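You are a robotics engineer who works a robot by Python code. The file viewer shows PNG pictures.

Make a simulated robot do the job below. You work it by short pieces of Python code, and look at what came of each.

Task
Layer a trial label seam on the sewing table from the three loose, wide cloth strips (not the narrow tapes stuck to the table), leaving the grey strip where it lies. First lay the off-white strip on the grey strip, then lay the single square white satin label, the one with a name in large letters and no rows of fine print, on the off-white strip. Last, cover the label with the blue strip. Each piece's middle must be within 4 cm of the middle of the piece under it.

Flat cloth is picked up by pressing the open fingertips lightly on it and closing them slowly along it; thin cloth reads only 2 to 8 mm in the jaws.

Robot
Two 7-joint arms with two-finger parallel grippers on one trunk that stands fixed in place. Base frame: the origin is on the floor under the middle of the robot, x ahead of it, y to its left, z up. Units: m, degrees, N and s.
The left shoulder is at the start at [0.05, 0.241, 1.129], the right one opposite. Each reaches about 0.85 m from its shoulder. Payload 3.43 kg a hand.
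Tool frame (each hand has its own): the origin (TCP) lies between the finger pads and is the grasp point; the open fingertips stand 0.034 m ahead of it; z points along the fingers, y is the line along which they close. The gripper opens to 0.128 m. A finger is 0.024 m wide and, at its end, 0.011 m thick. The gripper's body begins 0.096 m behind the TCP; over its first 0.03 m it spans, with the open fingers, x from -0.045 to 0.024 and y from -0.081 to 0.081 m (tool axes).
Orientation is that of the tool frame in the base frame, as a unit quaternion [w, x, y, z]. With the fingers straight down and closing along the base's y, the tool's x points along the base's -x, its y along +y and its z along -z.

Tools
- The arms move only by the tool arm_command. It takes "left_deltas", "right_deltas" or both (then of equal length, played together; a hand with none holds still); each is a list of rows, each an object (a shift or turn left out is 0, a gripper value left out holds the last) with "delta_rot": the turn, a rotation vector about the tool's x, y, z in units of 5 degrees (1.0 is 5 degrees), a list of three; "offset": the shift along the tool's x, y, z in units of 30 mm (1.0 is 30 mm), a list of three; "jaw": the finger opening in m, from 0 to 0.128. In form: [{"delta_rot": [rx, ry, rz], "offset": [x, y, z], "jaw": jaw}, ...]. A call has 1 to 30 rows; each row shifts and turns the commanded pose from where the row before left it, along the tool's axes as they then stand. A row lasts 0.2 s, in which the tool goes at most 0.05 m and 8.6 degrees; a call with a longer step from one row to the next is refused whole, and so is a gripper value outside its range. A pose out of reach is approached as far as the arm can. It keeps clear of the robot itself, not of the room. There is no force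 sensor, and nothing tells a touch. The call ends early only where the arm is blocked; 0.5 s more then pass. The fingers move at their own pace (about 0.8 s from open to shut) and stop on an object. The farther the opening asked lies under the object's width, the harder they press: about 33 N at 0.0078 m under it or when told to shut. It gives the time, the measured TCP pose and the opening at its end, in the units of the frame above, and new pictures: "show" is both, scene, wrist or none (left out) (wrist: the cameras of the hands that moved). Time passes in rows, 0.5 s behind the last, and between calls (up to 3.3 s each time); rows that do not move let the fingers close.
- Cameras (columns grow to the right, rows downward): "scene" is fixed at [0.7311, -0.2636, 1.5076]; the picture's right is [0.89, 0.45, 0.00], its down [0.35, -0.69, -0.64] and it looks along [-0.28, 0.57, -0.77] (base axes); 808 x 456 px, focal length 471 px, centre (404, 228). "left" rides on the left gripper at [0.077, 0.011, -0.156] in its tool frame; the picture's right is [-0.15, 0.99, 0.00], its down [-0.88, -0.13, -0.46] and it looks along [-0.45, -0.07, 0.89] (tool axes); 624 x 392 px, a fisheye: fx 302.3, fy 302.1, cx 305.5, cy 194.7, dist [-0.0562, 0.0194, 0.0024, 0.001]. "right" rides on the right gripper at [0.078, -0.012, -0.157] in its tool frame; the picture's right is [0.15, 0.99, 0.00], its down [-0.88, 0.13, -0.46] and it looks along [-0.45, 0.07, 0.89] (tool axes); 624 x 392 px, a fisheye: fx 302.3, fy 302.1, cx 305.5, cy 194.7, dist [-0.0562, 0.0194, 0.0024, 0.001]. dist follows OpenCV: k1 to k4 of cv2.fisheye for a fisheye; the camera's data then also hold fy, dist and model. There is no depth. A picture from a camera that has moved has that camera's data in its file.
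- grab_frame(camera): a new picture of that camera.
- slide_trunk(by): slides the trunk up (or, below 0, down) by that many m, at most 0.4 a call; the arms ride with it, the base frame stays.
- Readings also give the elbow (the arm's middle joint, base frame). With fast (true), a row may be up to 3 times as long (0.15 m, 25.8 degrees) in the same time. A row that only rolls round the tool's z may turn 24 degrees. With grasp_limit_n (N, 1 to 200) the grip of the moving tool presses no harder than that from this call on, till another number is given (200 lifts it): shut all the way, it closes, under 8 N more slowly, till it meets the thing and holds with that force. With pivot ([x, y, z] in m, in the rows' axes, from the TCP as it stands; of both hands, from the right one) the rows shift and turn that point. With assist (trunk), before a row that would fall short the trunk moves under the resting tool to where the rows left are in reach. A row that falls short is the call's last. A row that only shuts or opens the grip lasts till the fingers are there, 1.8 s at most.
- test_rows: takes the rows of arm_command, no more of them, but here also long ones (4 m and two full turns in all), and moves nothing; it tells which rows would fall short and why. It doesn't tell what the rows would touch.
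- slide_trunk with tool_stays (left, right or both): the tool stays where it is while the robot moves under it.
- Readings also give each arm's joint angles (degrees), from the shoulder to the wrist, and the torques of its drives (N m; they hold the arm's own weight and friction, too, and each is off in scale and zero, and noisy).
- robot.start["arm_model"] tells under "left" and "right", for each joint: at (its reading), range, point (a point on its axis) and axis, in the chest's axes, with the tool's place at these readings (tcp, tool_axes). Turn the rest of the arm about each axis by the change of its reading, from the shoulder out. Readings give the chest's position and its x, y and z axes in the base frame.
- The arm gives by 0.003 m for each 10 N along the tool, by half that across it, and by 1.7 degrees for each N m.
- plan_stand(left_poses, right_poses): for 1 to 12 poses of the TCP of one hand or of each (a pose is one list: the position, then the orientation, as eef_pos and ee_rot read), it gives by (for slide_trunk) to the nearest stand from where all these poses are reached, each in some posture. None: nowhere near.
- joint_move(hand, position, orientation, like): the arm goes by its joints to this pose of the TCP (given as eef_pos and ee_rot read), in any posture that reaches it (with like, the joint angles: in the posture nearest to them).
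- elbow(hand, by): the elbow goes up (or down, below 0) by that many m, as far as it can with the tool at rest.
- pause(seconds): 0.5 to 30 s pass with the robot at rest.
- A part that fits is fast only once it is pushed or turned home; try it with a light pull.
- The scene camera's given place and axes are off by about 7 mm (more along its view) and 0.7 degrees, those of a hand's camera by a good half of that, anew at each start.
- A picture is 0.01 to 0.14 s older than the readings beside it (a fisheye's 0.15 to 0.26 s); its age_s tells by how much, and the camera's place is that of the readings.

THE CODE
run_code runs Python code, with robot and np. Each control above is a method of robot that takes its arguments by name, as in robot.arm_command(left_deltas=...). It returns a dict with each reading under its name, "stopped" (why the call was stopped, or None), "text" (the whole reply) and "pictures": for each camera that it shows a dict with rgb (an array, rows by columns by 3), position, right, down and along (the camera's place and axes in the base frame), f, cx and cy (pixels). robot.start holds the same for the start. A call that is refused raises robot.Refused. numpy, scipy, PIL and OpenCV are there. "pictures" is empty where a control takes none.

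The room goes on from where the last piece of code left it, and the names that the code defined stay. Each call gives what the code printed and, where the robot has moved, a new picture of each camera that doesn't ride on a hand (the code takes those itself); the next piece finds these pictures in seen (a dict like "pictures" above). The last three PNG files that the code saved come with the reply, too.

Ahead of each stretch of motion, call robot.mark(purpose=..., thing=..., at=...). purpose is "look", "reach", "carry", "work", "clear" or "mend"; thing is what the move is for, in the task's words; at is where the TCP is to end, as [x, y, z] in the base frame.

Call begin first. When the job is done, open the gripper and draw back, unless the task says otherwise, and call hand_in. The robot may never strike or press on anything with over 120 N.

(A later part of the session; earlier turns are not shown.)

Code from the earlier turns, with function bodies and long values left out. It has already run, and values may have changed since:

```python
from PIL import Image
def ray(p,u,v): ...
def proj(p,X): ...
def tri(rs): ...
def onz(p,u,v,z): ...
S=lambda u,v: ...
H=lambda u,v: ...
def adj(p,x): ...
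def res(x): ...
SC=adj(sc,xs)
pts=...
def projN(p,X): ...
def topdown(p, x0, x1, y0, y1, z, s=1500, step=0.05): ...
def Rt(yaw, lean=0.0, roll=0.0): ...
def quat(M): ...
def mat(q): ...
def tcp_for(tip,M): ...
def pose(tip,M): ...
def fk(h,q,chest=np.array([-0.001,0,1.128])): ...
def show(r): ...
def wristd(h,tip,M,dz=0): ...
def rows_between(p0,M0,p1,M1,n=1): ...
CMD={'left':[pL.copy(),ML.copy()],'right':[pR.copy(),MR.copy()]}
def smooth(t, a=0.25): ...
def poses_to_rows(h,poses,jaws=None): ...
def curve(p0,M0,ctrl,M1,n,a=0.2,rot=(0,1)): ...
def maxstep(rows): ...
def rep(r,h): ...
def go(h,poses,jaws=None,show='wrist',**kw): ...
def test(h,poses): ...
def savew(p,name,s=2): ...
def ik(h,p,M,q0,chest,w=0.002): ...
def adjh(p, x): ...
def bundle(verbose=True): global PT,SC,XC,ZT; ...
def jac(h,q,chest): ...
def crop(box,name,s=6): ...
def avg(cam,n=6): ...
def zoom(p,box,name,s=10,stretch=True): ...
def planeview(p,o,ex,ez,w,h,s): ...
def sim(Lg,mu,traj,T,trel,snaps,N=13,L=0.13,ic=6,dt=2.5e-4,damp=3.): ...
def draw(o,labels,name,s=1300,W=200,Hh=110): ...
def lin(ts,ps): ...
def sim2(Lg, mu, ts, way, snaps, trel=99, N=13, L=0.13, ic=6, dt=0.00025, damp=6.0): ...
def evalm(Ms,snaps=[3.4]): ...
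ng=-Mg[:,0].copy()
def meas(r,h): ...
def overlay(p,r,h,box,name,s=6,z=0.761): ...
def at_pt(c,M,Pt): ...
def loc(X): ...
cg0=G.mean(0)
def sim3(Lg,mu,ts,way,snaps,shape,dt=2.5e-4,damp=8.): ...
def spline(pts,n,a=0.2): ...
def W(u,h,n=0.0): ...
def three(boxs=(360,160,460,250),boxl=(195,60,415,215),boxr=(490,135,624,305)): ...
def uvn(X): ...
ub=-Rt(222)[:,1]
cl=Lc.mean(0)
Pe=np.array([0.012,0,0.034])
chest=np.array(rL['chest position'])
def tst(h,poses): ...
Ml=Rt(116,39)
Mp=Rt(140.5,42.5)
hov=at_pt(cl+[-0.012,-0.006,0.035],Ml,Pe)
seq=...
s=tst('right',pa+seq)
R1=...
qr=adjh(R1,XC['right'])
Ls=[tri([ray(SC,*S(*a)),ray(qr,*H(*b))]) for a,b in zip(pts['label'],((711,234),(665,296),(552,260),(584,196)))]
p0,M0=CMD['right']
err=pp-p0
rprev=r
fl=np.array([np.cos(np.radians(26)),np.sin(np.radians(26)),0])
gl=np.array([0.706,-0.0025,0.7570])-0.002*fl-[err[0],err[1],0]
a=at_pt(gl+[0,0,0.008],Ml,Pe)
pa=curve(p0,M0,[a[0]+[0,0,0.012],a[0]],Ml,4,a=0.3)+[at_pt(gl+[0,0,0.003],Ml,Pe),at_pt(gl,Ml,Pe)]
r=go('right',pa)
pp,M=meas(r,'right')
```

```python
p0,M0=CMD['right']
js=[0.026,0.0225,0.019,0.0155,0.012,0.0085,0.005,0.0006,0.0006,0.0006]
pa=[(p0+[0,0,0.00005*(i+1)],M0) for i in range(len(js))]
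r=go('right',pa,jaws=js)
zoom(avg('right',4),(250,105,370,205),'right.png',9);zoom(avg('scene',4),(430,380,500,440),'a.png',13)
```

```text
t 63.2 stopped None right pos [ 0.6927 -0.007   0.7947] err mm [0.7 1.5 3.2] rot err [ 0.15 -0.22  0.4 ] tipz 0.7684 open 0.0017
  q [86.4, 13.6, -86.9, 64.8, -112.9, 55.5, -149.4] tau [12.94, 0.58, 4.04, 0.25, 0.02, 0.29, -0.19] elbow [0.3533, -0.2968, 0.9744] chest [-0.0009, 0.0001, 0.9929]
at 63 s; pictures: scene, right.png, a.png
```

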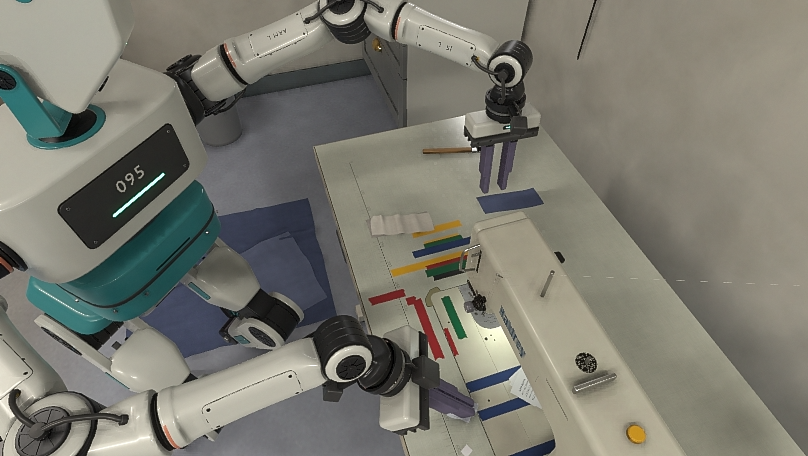

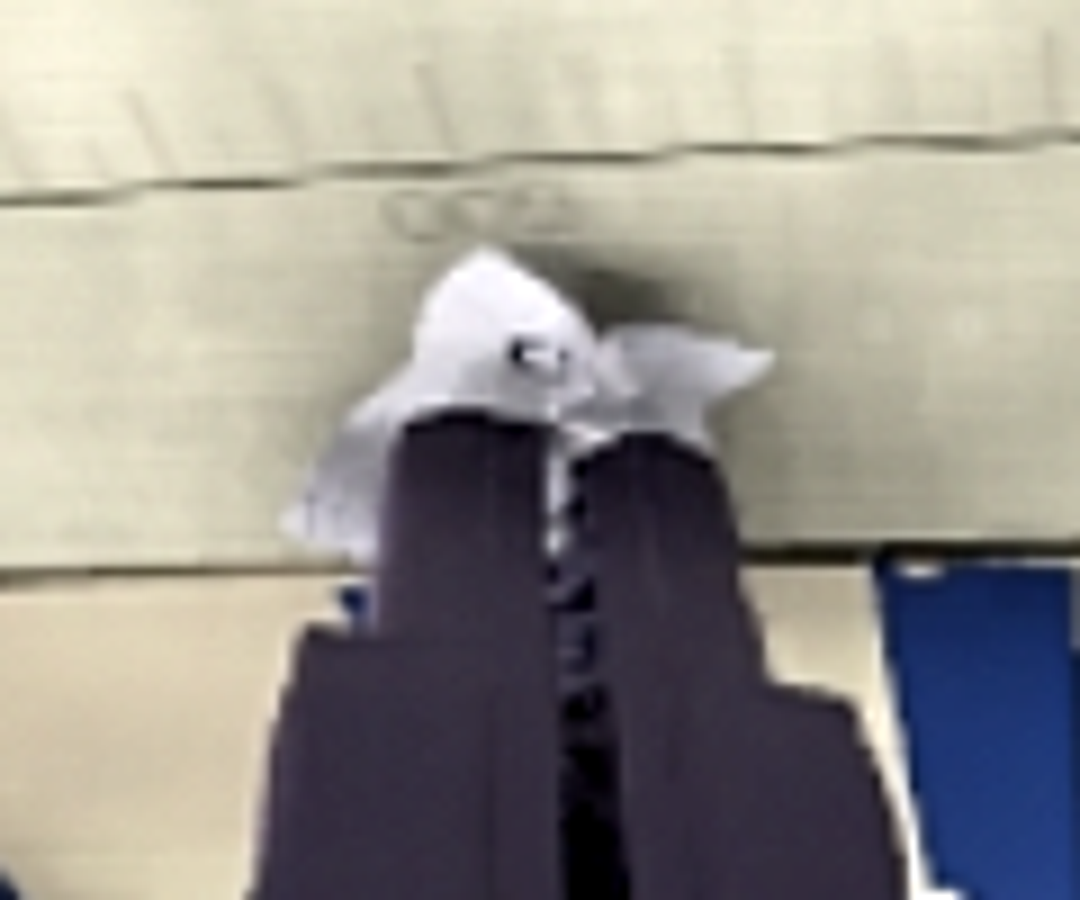

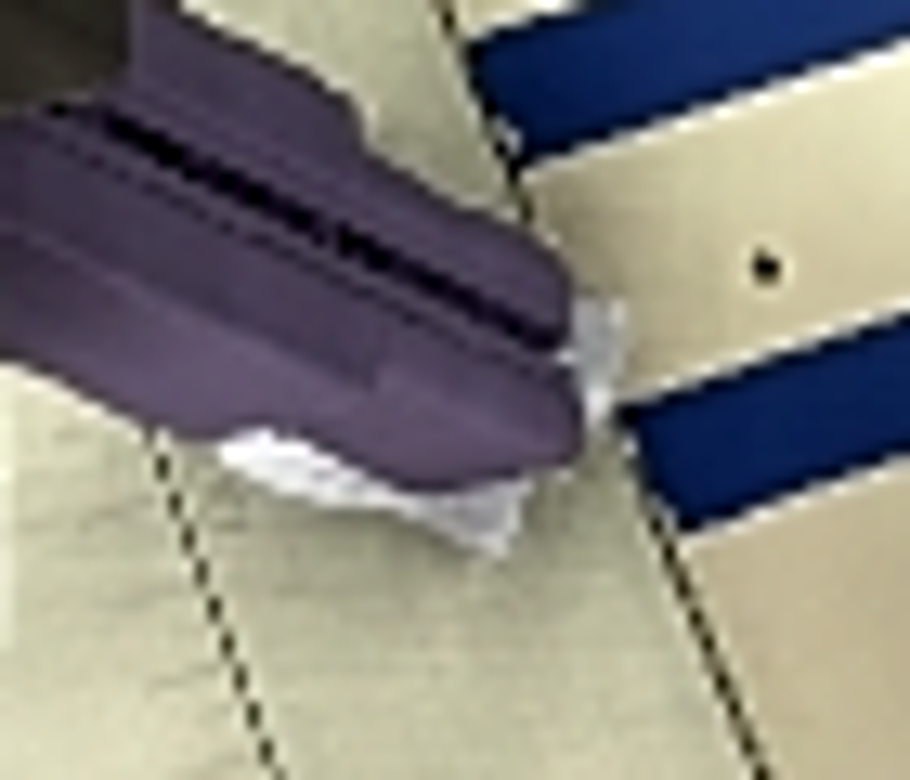

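```python
p0,M0=CMD['right']
robot.mark(purpose='carry',thing='white satin label',at=[float(v) for v in at_pt(cg0+[0,0,0.004],Mp,Pe)[0]])
hov=at_pt(cg0+[0,0,0.028],Mp,Pe)
pa=curve(p0,M0,[p0+[-0.01,-0.005,0.09],[0.60,0.0,0.86],[0.50,0.12,0.86],hov[0]+[0.005,-0.03,0.04],hov[0]],Mp,19,a=0.25,rot=(0.1,0.9))
print(np.array([p+M@Pe for p,M in pa]).round(3))
s=tst('right',pa+[at_pt(cg0,Mp,Pe)]);print(s,maxstep(poses_to_rows('right',pa)))
if s.startswith('every'):
    r=go('right',pa)
    savew(avg('right',4),'right.png');zoom(avg('scene',4),(355,185,455,265),'a.png',10);zoom(avg('left',4),(430,60,600,200),'left.png',6)
```

```text
[[ 0.702 -0.003  0.761]
 [ 0.701 -0.004  0.77 ]
 [ 0.695 -0.004  0.786]
 [ 0.682 -0.     0.804]
 [ 0.658  0.011  0.817]
 [ 0.632  0.028  0.823]
 [ 0.608  0.047  0.826]
 [ 0.586  0.069  0.827]
 [ 0.564  0.092  0.827]
 [ 0.544  0.117  0.826]
 [ 0.526  0.142  0.825]
 [ 0.508  0.168  0.823]
 [ 0.492  0.195  0.82 ]
 [ 0.477  0.223  0.817]
 [ 0.464  0.249  0.811]
 [ 0.456  0.269  0.805]
 [ 0.451  0.283  0.798]
 [ 0.449  0.29   0.791]
 [ 0.449  0.292  0.789]]
every row is in reach (np.float64(0.031), np.float64(2.17))
t 67.5 stopped None right pos [0.4386 0.2811 0.8204] err mm [-1.  -0.2 -1.8] rot err [-0.06  0.19  0.09] tipz 0.7953 open 0.0017
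  q [90.1, -14.8, -89.6, 80.3, -122.5, 61.5, -127.1] tau [12.42, 1.29, 7.02, 0.25, -0.74, -0.54, -0.18] elbow [0.3429, -0.1464, 0.992] chest [0.0003, 0.0002, 0.9918]
at 67 s; pictures: scene, right.png, a.png, left.png
```

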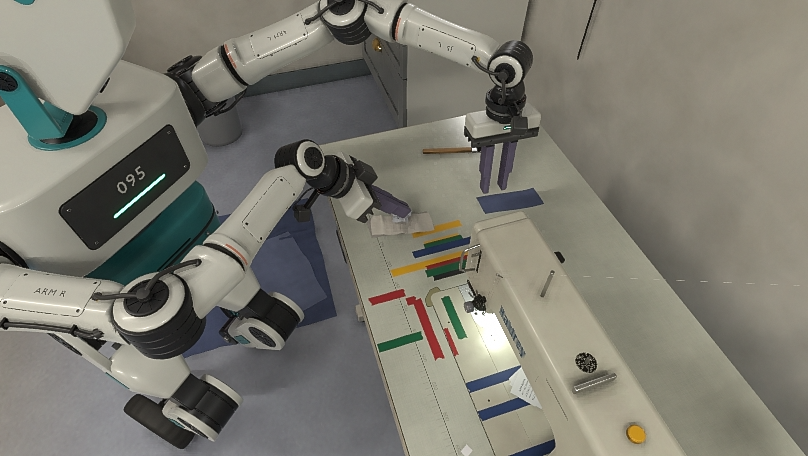

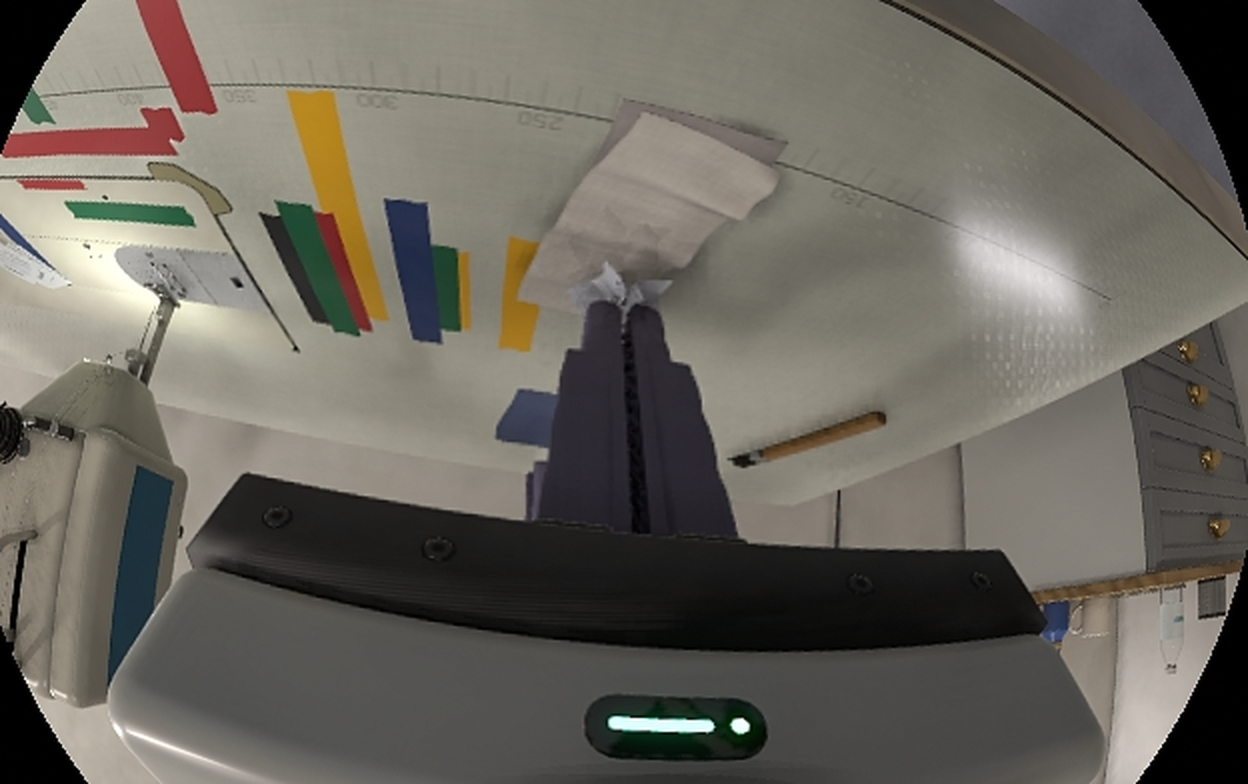

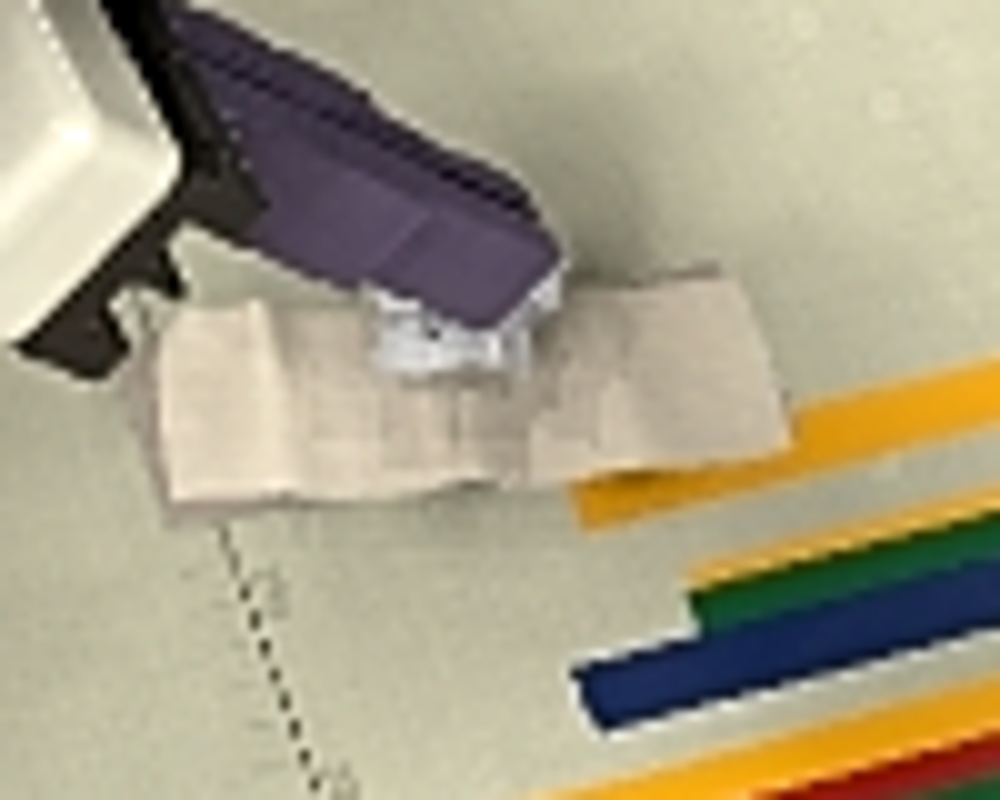

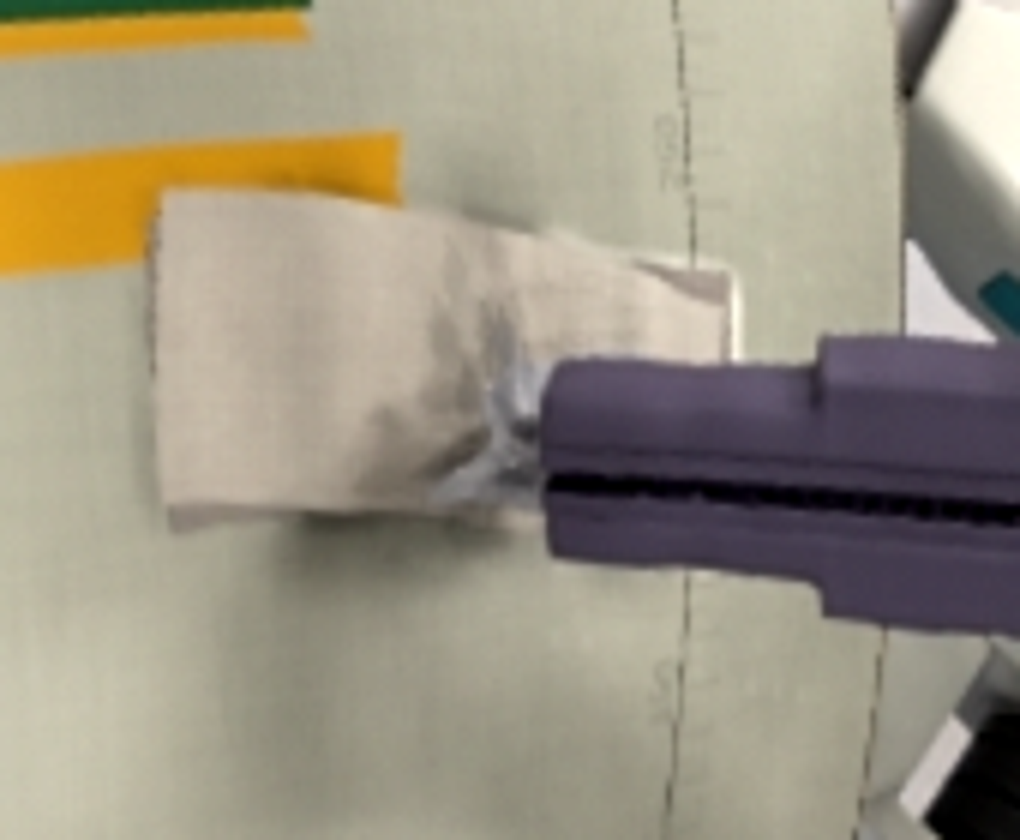

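```python
p0,M0=CMD['right'];pp,M=meas(r,'right');err=pp-p0;rprev=r
gp=cg0+0.0005*ng-[err[0],err[1],0];gp[2]=0.7630
a=at_pt(gp+[0,0,0.005],Mp,Pe)
pa=curve(p0,M0,[a[0]],Mp,4,a=0.3)+[at_pt(gp+[0,0,0.0015],Mp,Pe),at_pt(gp,Mp,Pe)]
r=go('right',pa)
pp,M=meas(r,'right');print('edge',pp+M@Pe)
print(np.array(r['right_joint torques'])-rprev['right_joint torques'],jac('right',r['right_joint angles'],chest)[2].round(2))
def threeR():
    zoom(avg('right',4),(235,60,415,200),'right.png',7);zoom(avg('scene',4),(360,190,450,255),'a.png',11);zoom(avg('left',4),(440,70,580,180),'left.png',7)
threeR()
```

```text
t 69.2 stopped None right pos [0.4403 0.2817 0.7946] err mm [ 0.  -0.3 -1.6] rot err [0.08 0.14 0.11] tipz 0.7695 open 0.0017
  q [87.7, -14.9, -92.2, 79.8, -125.0, 59.3, -125.9] tau [11.89, -0.19, 6.48, -0.22, -0.5, -0.19, -0.16] elbow [0.3456, -0.1397, 0.9787] chest [0.0003, 0.0002, 0.9918]
edge [0.44918431 0.29266094 0.76141978]
[-0.53 -1.48 -0.54 -0.47  0.24  0.35  0.02] [ 0.39 -0.02  0.4   0.01 -0.11 -0.09  0.  ]
at 69 s; pictures: scene, right.png, a.png, left.png
```

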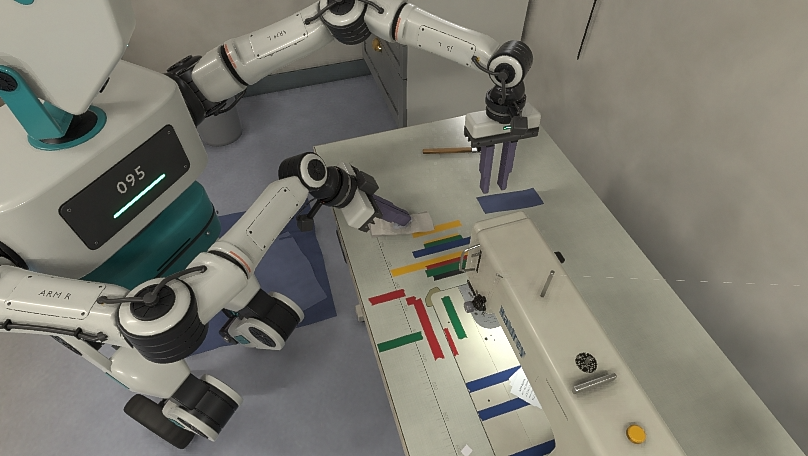

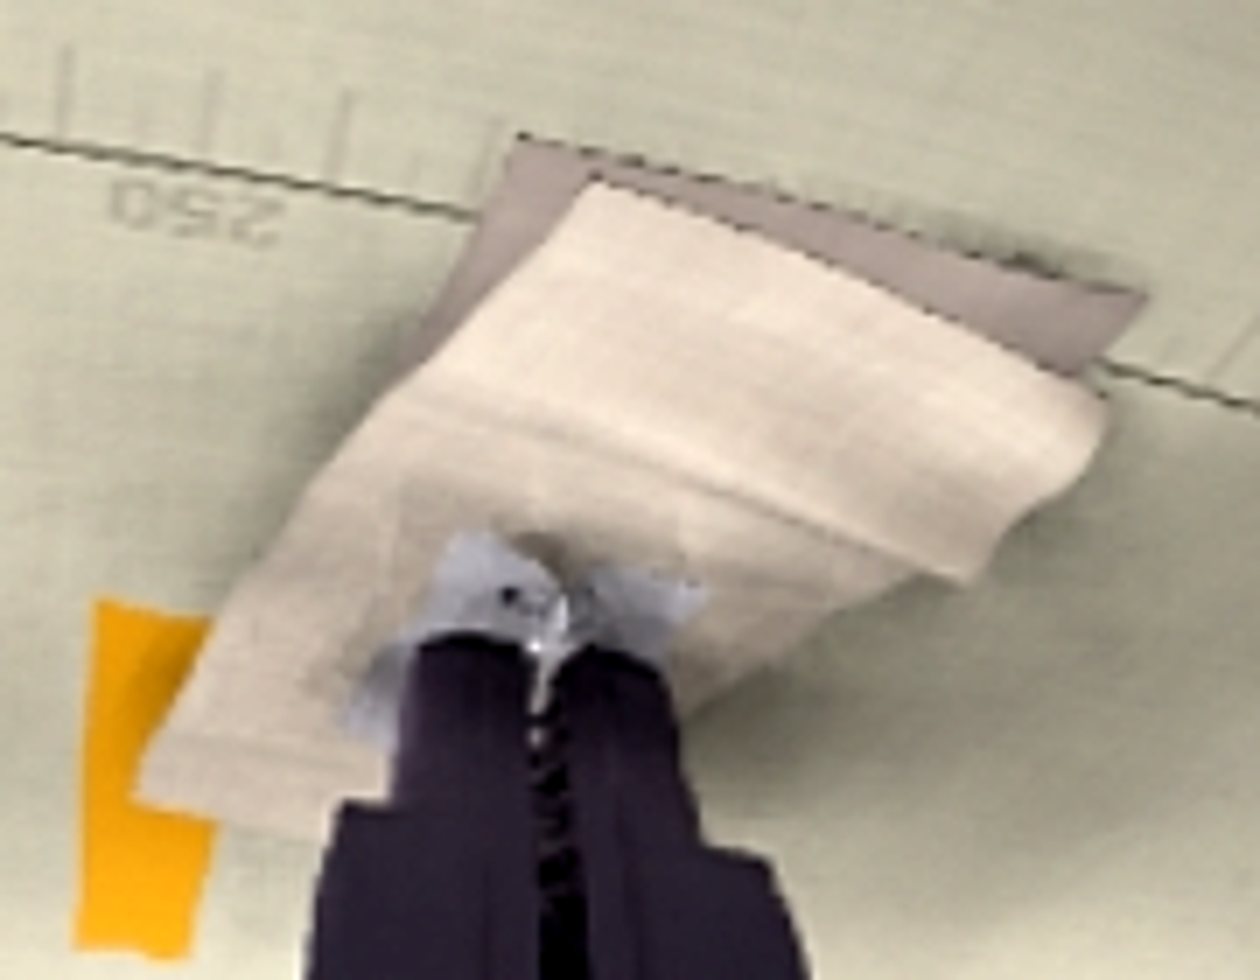

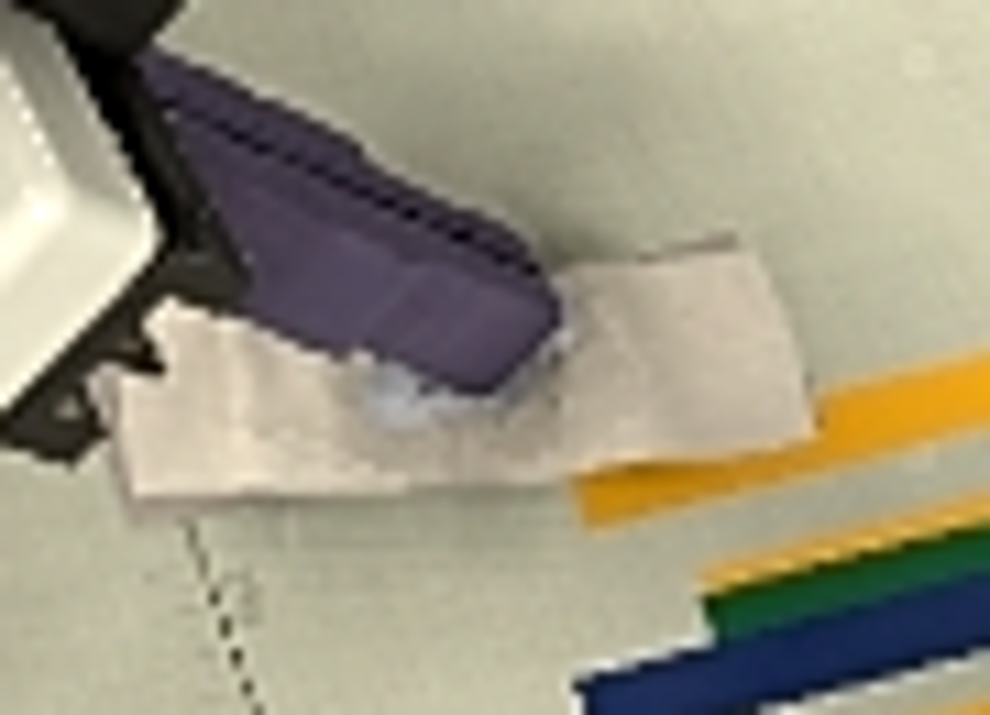

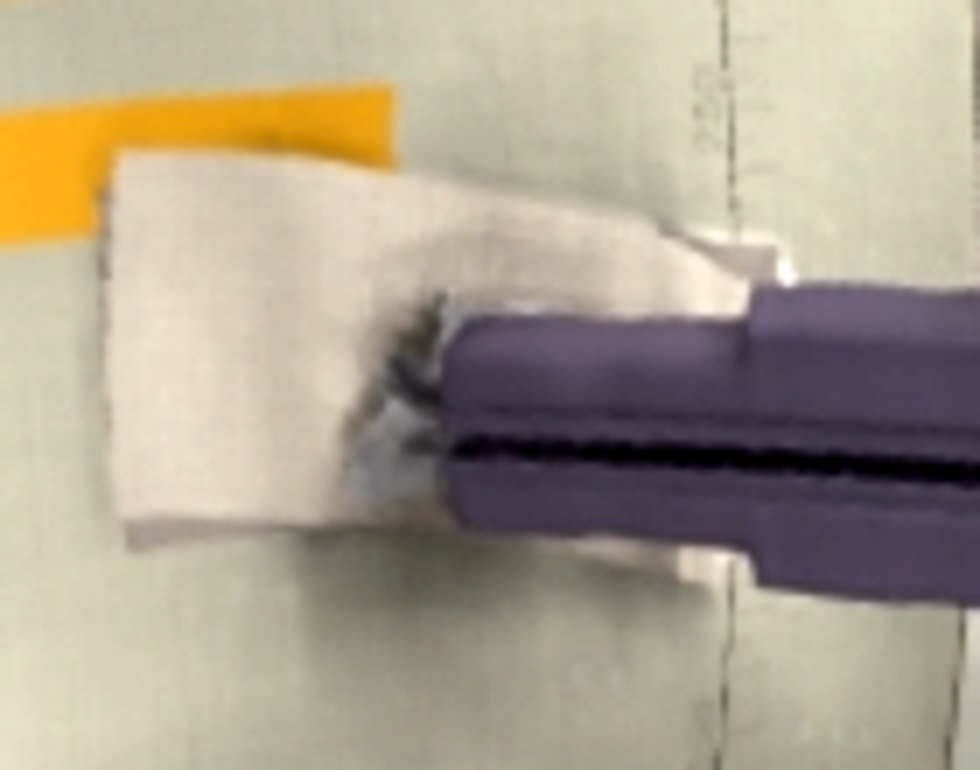

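```python
p0,M0=CMD['right']
robot.mark(purpose='clear',thing='white satin label',at=[0.44,0.04,0.86])
js=[0.006,0.011,0.016,0.021,0.025,0.029,0.029]
pa=[(p0+[0,0,0.00003*(i+1)],M0) for i in range(len(js))]
r=go('right',pa,jaws=js)
threeR()
```

```text
t 76.3 stopped None right pos [0.4406 0.2817 0.7947] err mm [ 0.3 -0.3 -1.7] rot err [0.06 0.08 0.25] tipz 0.7696 open 0.0294
  q [87.9, -15.0, -92.2, 79.5, -124.6, 59.4, -126.1] tau [12.78, -0.29, 7.06, -0.21, -0.52, -0.28, -0.22] elbow [0.3448, -0.1395, 0.9823] chest [0.0004, 0.0002, 0.9918]
at 76 s; pictures: scene, right.png, a.png, left.png
```

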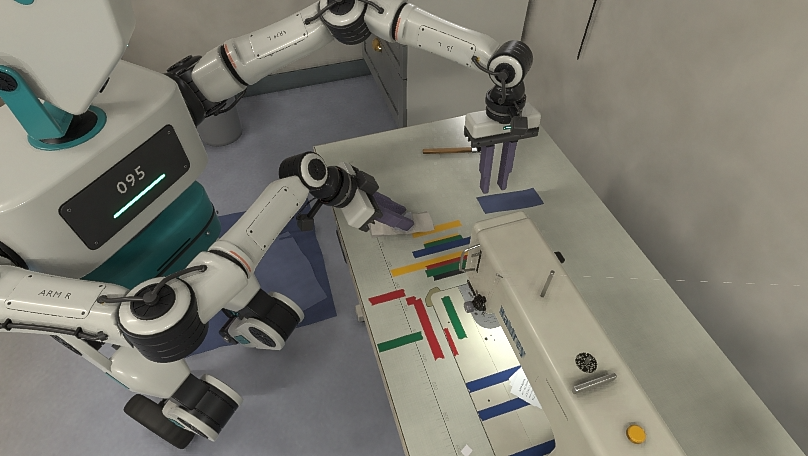

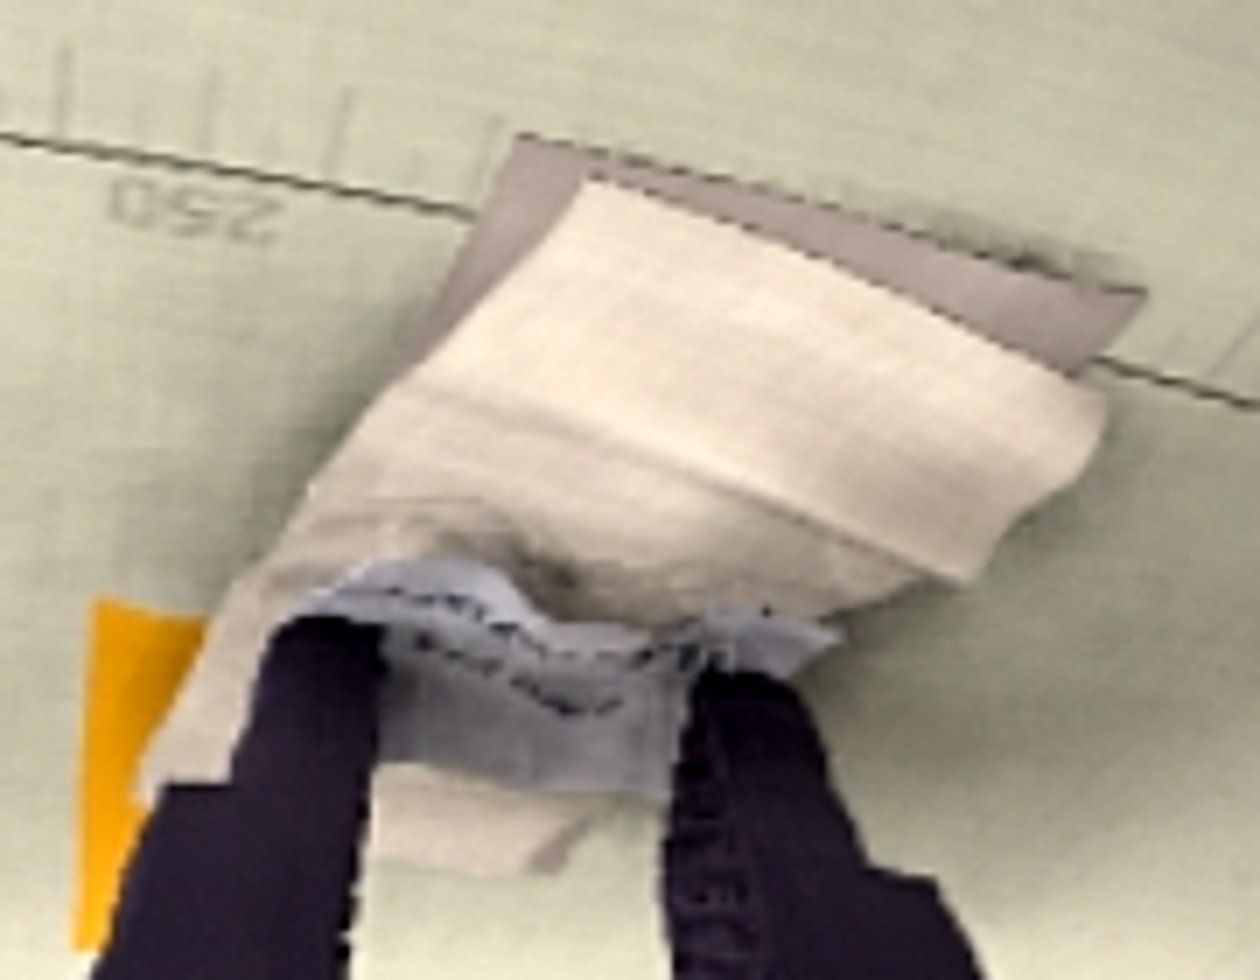

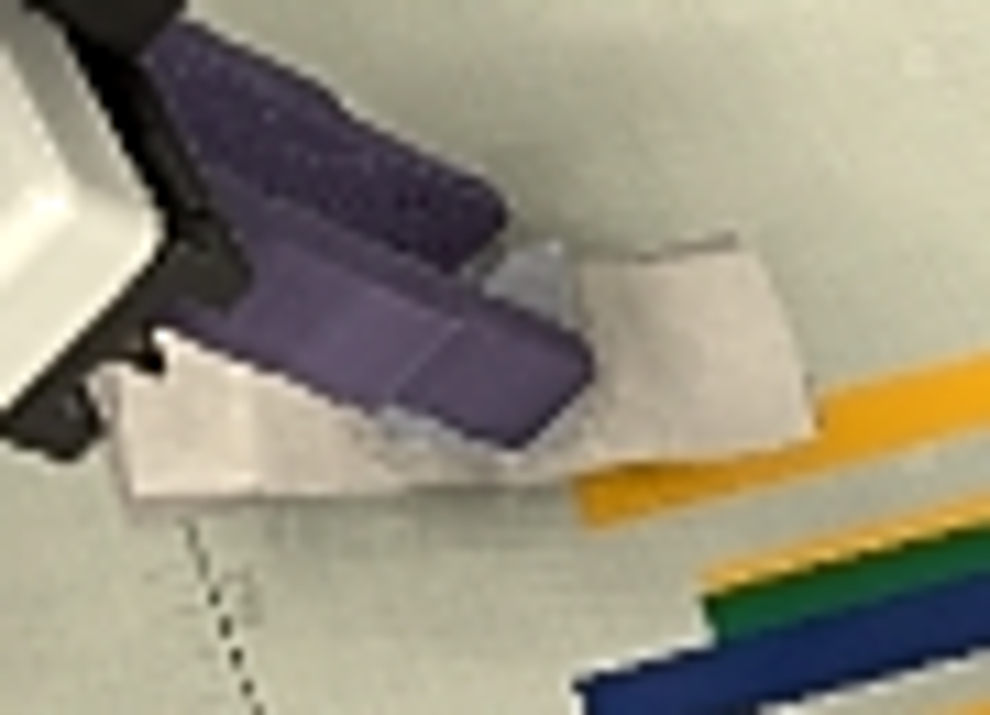

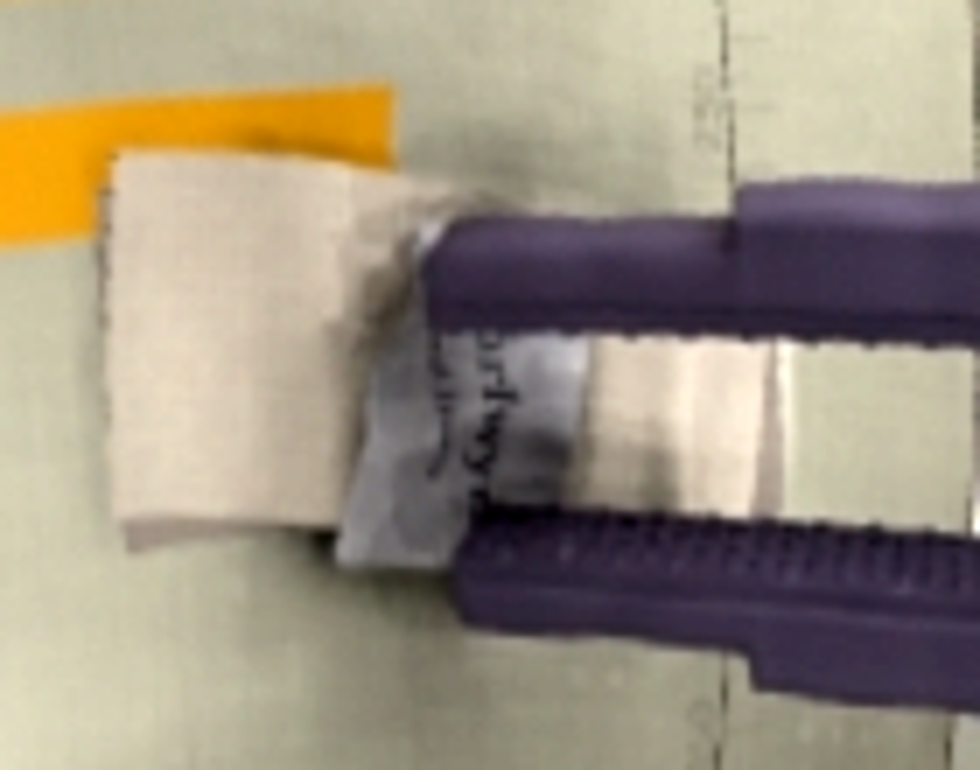

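```python
p0,M0=CMD['right']
Mr=Rt(150,36);pe=at_pt([0.455,0.07,0.835],Mr,Pe)[0]
robot.mark(purpose='clear',thing='white satin label',at=[float(v) for v in pe])
pa=curve(p0,M0,[p0+[0,0,0.07],p0+[0,-0.02,0.08],pe+[0,0.06,0],pe],Mr,13,a=0.3,rot=(0.2,1))
test('right',pa)
r=go('right',pa,jaws=[None]*4+list(np.linspace(0.045,0.128,6))+[None]*3)
rR=r
savew(avg('right',4),'right.png');zoom(avg('scene',6),(360,195,450,250),'a.png',12);zoom(avg('left',6),(440,75,570,170),'left.png',8)
```

```text
(np.float64(0.0293), np.float64(1.58)) every row is in reach
t 79.3 stopped None right pos [0.4502 0.061  0.8683] err mm [ 0.3 -0.1 -1.3] rot err [-0.07  0.05 -0.07] tipz 0.8408 open 0.128
  q [93.0, 24.5, -80.5, 109.8, -100.0, 67.1, -151.8] tau [12.64, 0.52, 7.53, -0.51, -0.49, -0.43, -0.13] elbow [0.3402, -0.3507, 1.0096] chest [0.0005, 0.0005, 0.9907]
at 79 s; pictures: scene, right.png, a.png, left.png
```

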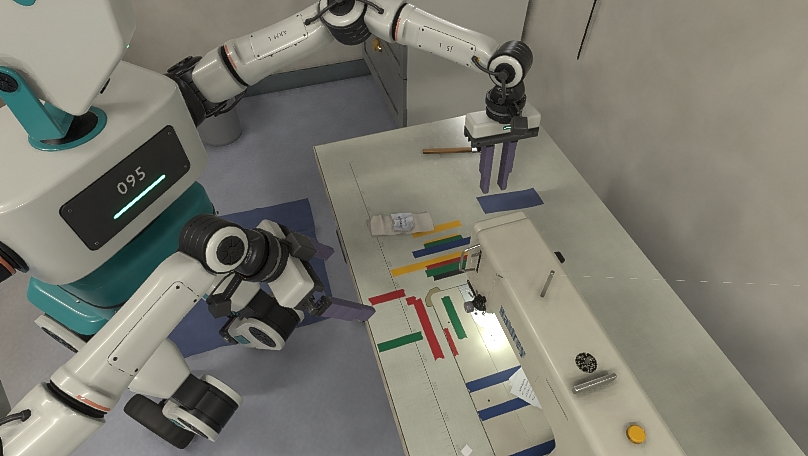

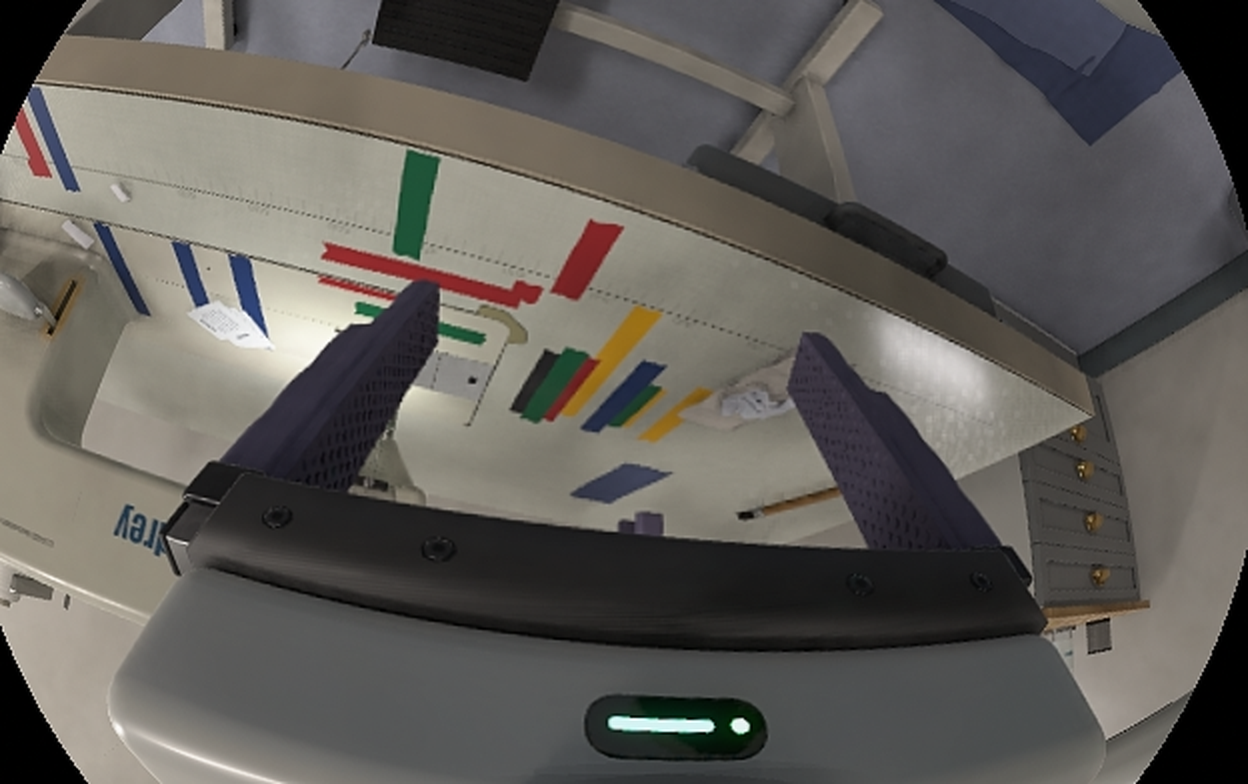

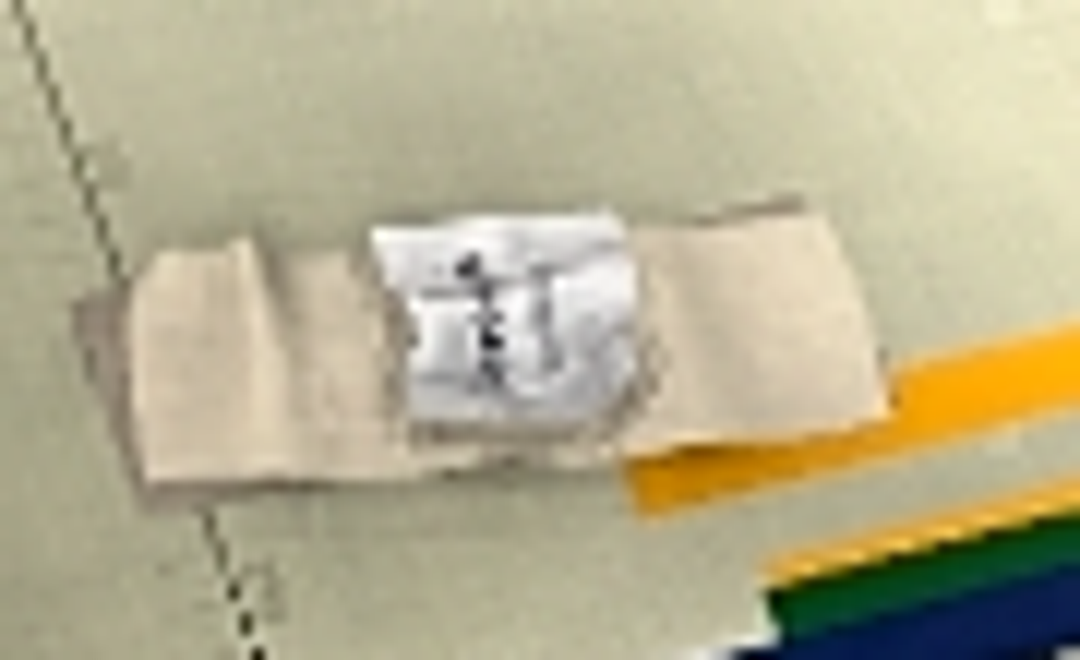

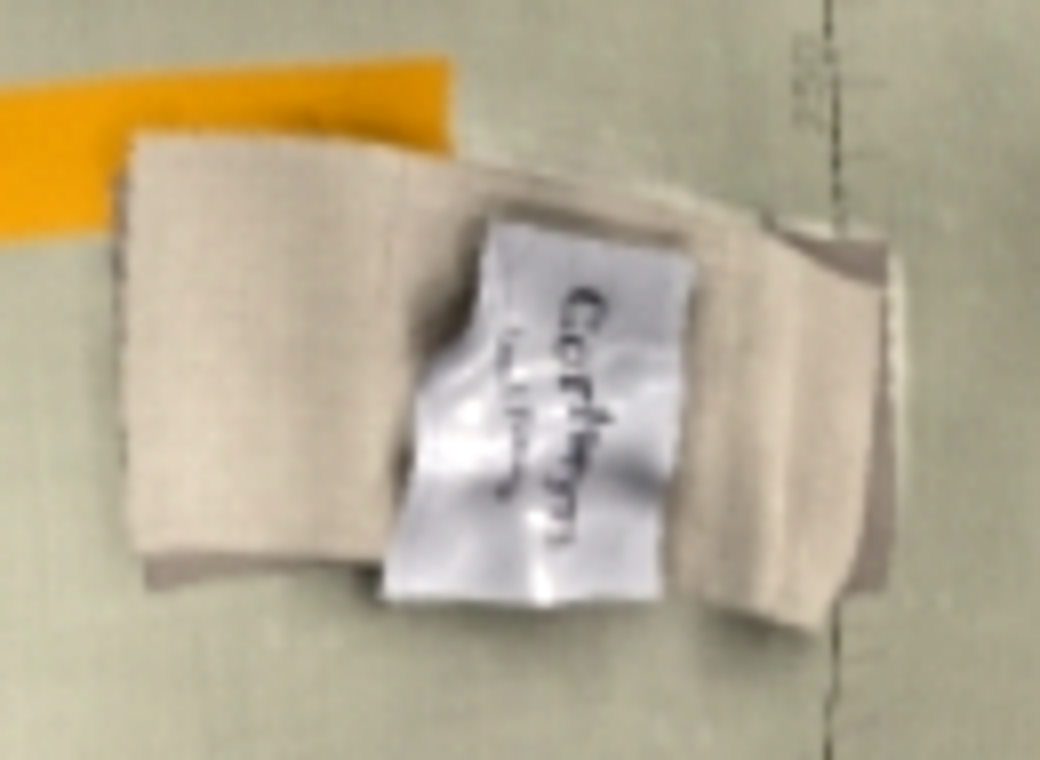

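```python
pl=avg('left',4);ql=adjh(pl,XC['left'])
Z=lambda uv,b,s:(np.array(uv)+.5)/s-.5+np.array(b)
Lab=[]
for a,b in(((490,220),(605,420)),((697,258),(410,422)),((660,597),(370,230)),((383,598),(612,210))):
    X,e=tri([ray(ql,*Z(a,(440,75),8)),ray(SC,*Z(b,(360,195),12))]);Lab.append(X);print(uvn(X),X[2].round(4),np.round(e,4))
print('label',uvn(np.mean(Lab,0)))
print(meas(rR,'left')[0],CMD['left'][0])
box=np.array((170,100,370,215));overlay(pl,rR,'left',box,'left.png')
pp,M=meas(rR,'left')
Bc=np.array([onz(ql,*H(*uv),0.7605) for uv in((659,239),(365,278),(393,378),(676,348))]);print(Bc.round(4),((Bc-pp)@M).round(4))
```

```text
[ 0.0142 -0.0216] 0.7573 [0.0003 0.0003]
[-0.0184 -0.0199] 0.7608 [0.0008 0.0008]
[-0.0183  0.0237] 0.7597 [0.0013 0.0013]
[0.0245 0.0258] 0.7546 [0.0011 0.0011]
label [0.0005 0.002 ]
[0.5867 0.4312 0.8369] [0.58665457 0.43141411 0.83937062]
[[0.593  0.3963 0.7605]
 [0.6908 0.4771 0.7605]
 [0.6581 0.5115 0.7605]
 [0.561  0.4302 0.7605]] [[ 0.0231  0.0191  0.0787]
 [ 0.0288 -0.1076  0.0798]
 [-0.0184 -0.1065  0.0756]
 [-0.0233  0.0201  0.0745]]
at 79 s; pictures: left.png
```

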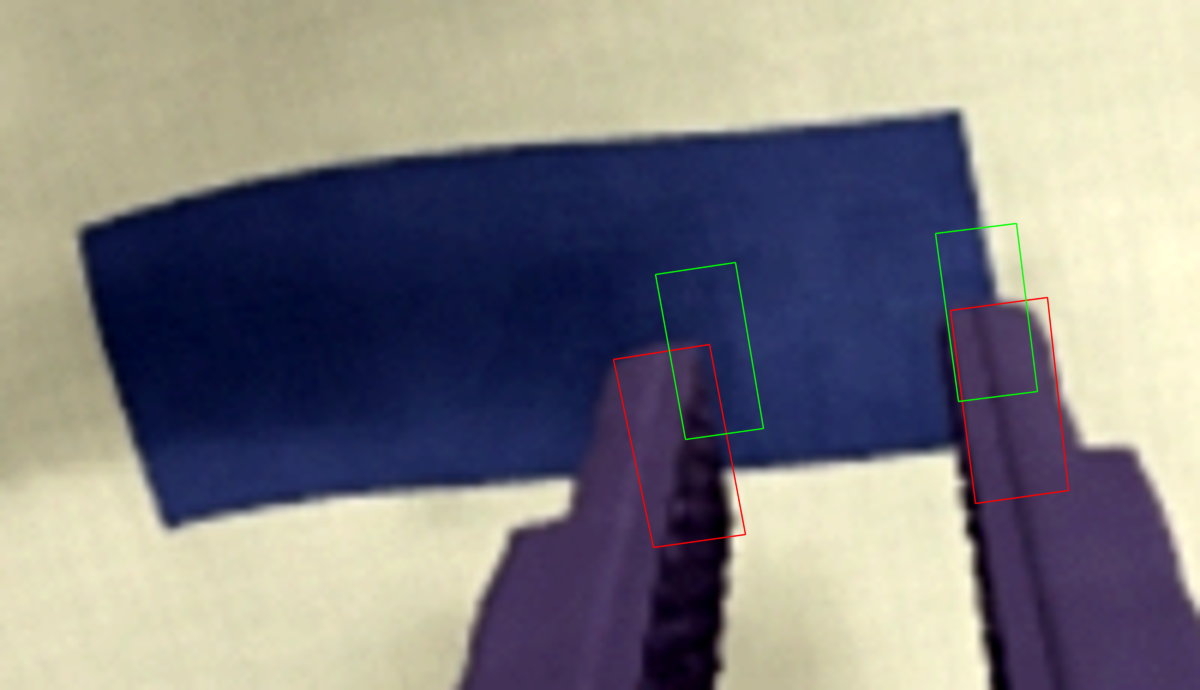

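```python
chest=np.array(rR['chest position']);p0,M0=CMD['left'];err=pp-p0
bn=(Bc[0]+Bc[3])/2;gb=bn+0.024*ub
for lean in(0,-1,-2,-3,-4,-5):
    Mb=Rt(222,lean);tg=gb+0.003*Rt(222)[:,0]-[0.001,0,0];tg[2]=0.7597
    q_,e=ik('left',tcp_for(tg,Mb),Mb,np.array(rR['left_joint angles']),chest);print(lean,q_.round(1),round(e,3))
```

```text
0 [-66.  147.   33.8  46.4 -45.3  76.9 -50.3] 0.069
-1 [-66.  146.   34.9  47.  -45.9  76.5 -50.2] 0.001
-2 [-66.  144.6  36.7  47.9 -47.3  76.2 -49.9] 0.0
-3 [-66.  143.3  38.3  48.9 -48.5  75.8 -49.6] 0.0
-4 [-66.  142.1  39.8  49.8 -49.4  75.4 -49.3] 0.0
-5 [-65.7 141.2  40.   50.7 -49.4  74.7 -49.4] 0.0
at 79 s; pictures: none, as the robot has not moved
```

```python
Mb=Rt(222,-2.5);tg=gb+0.002*Rt(222)[:,0]-[err[0]+0.0005,err[1],0];tg[2]=0.7603
robot.mark(purpose='reach',thing='blue strip',at=[float(v) for v in tcp_for(tg,Mb)])
a=tcp_for(tg+[0,0,0.009],Mb)
pa=curve(p0,M0,[a+[0,0,0.012],a],Mb,5,a=0.3)+[(tcp_for(tg+[0,0,0.004],Mb),Mb),(tcp_for(tg,Mb),Mb)]
test('left',pa)
r=go('left',pa)
print(np.array(r['left_joint torques'])-rR['left_joint torques'],jac('left',r['left_joint angles'],chest)[2].round(2))
zoom(avg('left',4),(160,100,380,225),'left.png',6)
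```

```text
(np.float64(0.0106), np.float64(0.71)) every row is in reach
t 81.1 stopped None left pos [0.5956 0.4299 0.796 ] err mm [0.9 0.8 1.7] rot err [-0.2  -0.42 -0.05] tipz 0.762 open 0.0272
  q [-66.7, 143.8, 37.9, 47.8, -47.9, 75.6, -50.3] tau [8.76, 2.65, 2.94, -1.7, 0.28, -0.39, -0.05] elbow [0.2935, 0.4135, 1.0826] chest [-0.0014, -0.0004, 0.9956]
[-2.04 -0.57 -1.69  0.53  0.12 -0.31 -0.04] [ 0.55  0.07  0.18 -0.2   0.01 -0.01  0.  ]
at 81 s; pictures: scene, left.png
```

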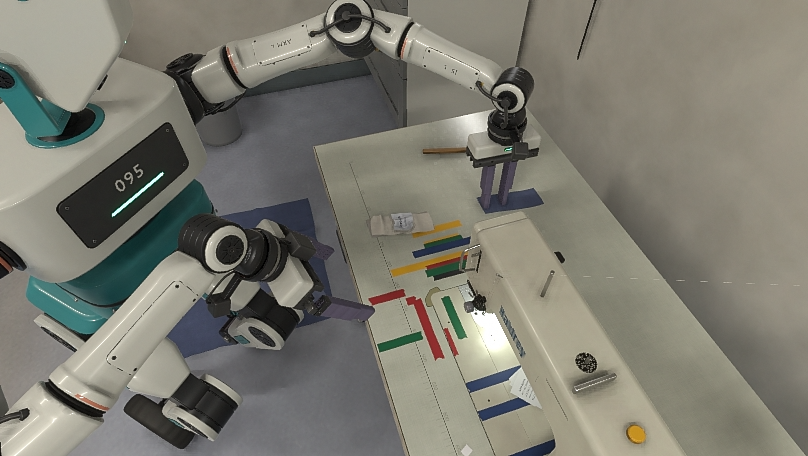

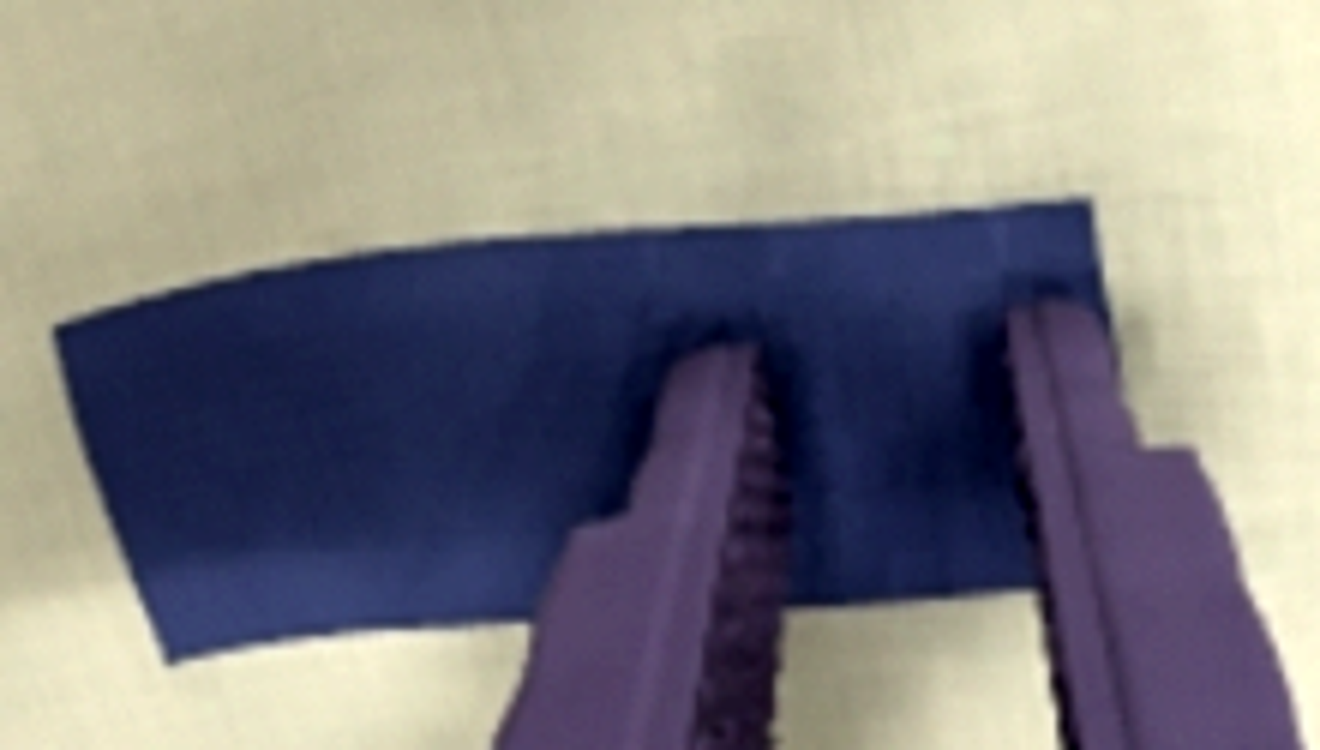

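```python
p0,M0=CMD['left']
js=[0.027,0.0235,0.020,0.0165,0.013,0.009,0.005,0.0006,0.0006,0.0006]
pa=[(p0+[0,0,-0.001+0.0001*i],M0) for i in range(len(js))]
r=go('left',pa,jaws=js)
zoom(avg('left',4),(160,100,380,225),'left.png',6)
```

```text
t 84.1 stopped None left pos [0.5969 0.4292 0.7947] err mm [2.2 0.1 0.5] rot err [ 0.26 -0.5  -0.04] tipz 0.7607 open 0.0016
  q [-66.3, 143.8, 37.6, 48.5, -48.2, 75.1, -49.8] tau [8.81, 2.49, 3.51, -1.96, 0.17, -0.19, -0.08] elbow [0.292, 0.4147, 1.0831] chest [-0.0013, -0.0004, 0.9953]
at 84 s; pictures: scene, left.png
```

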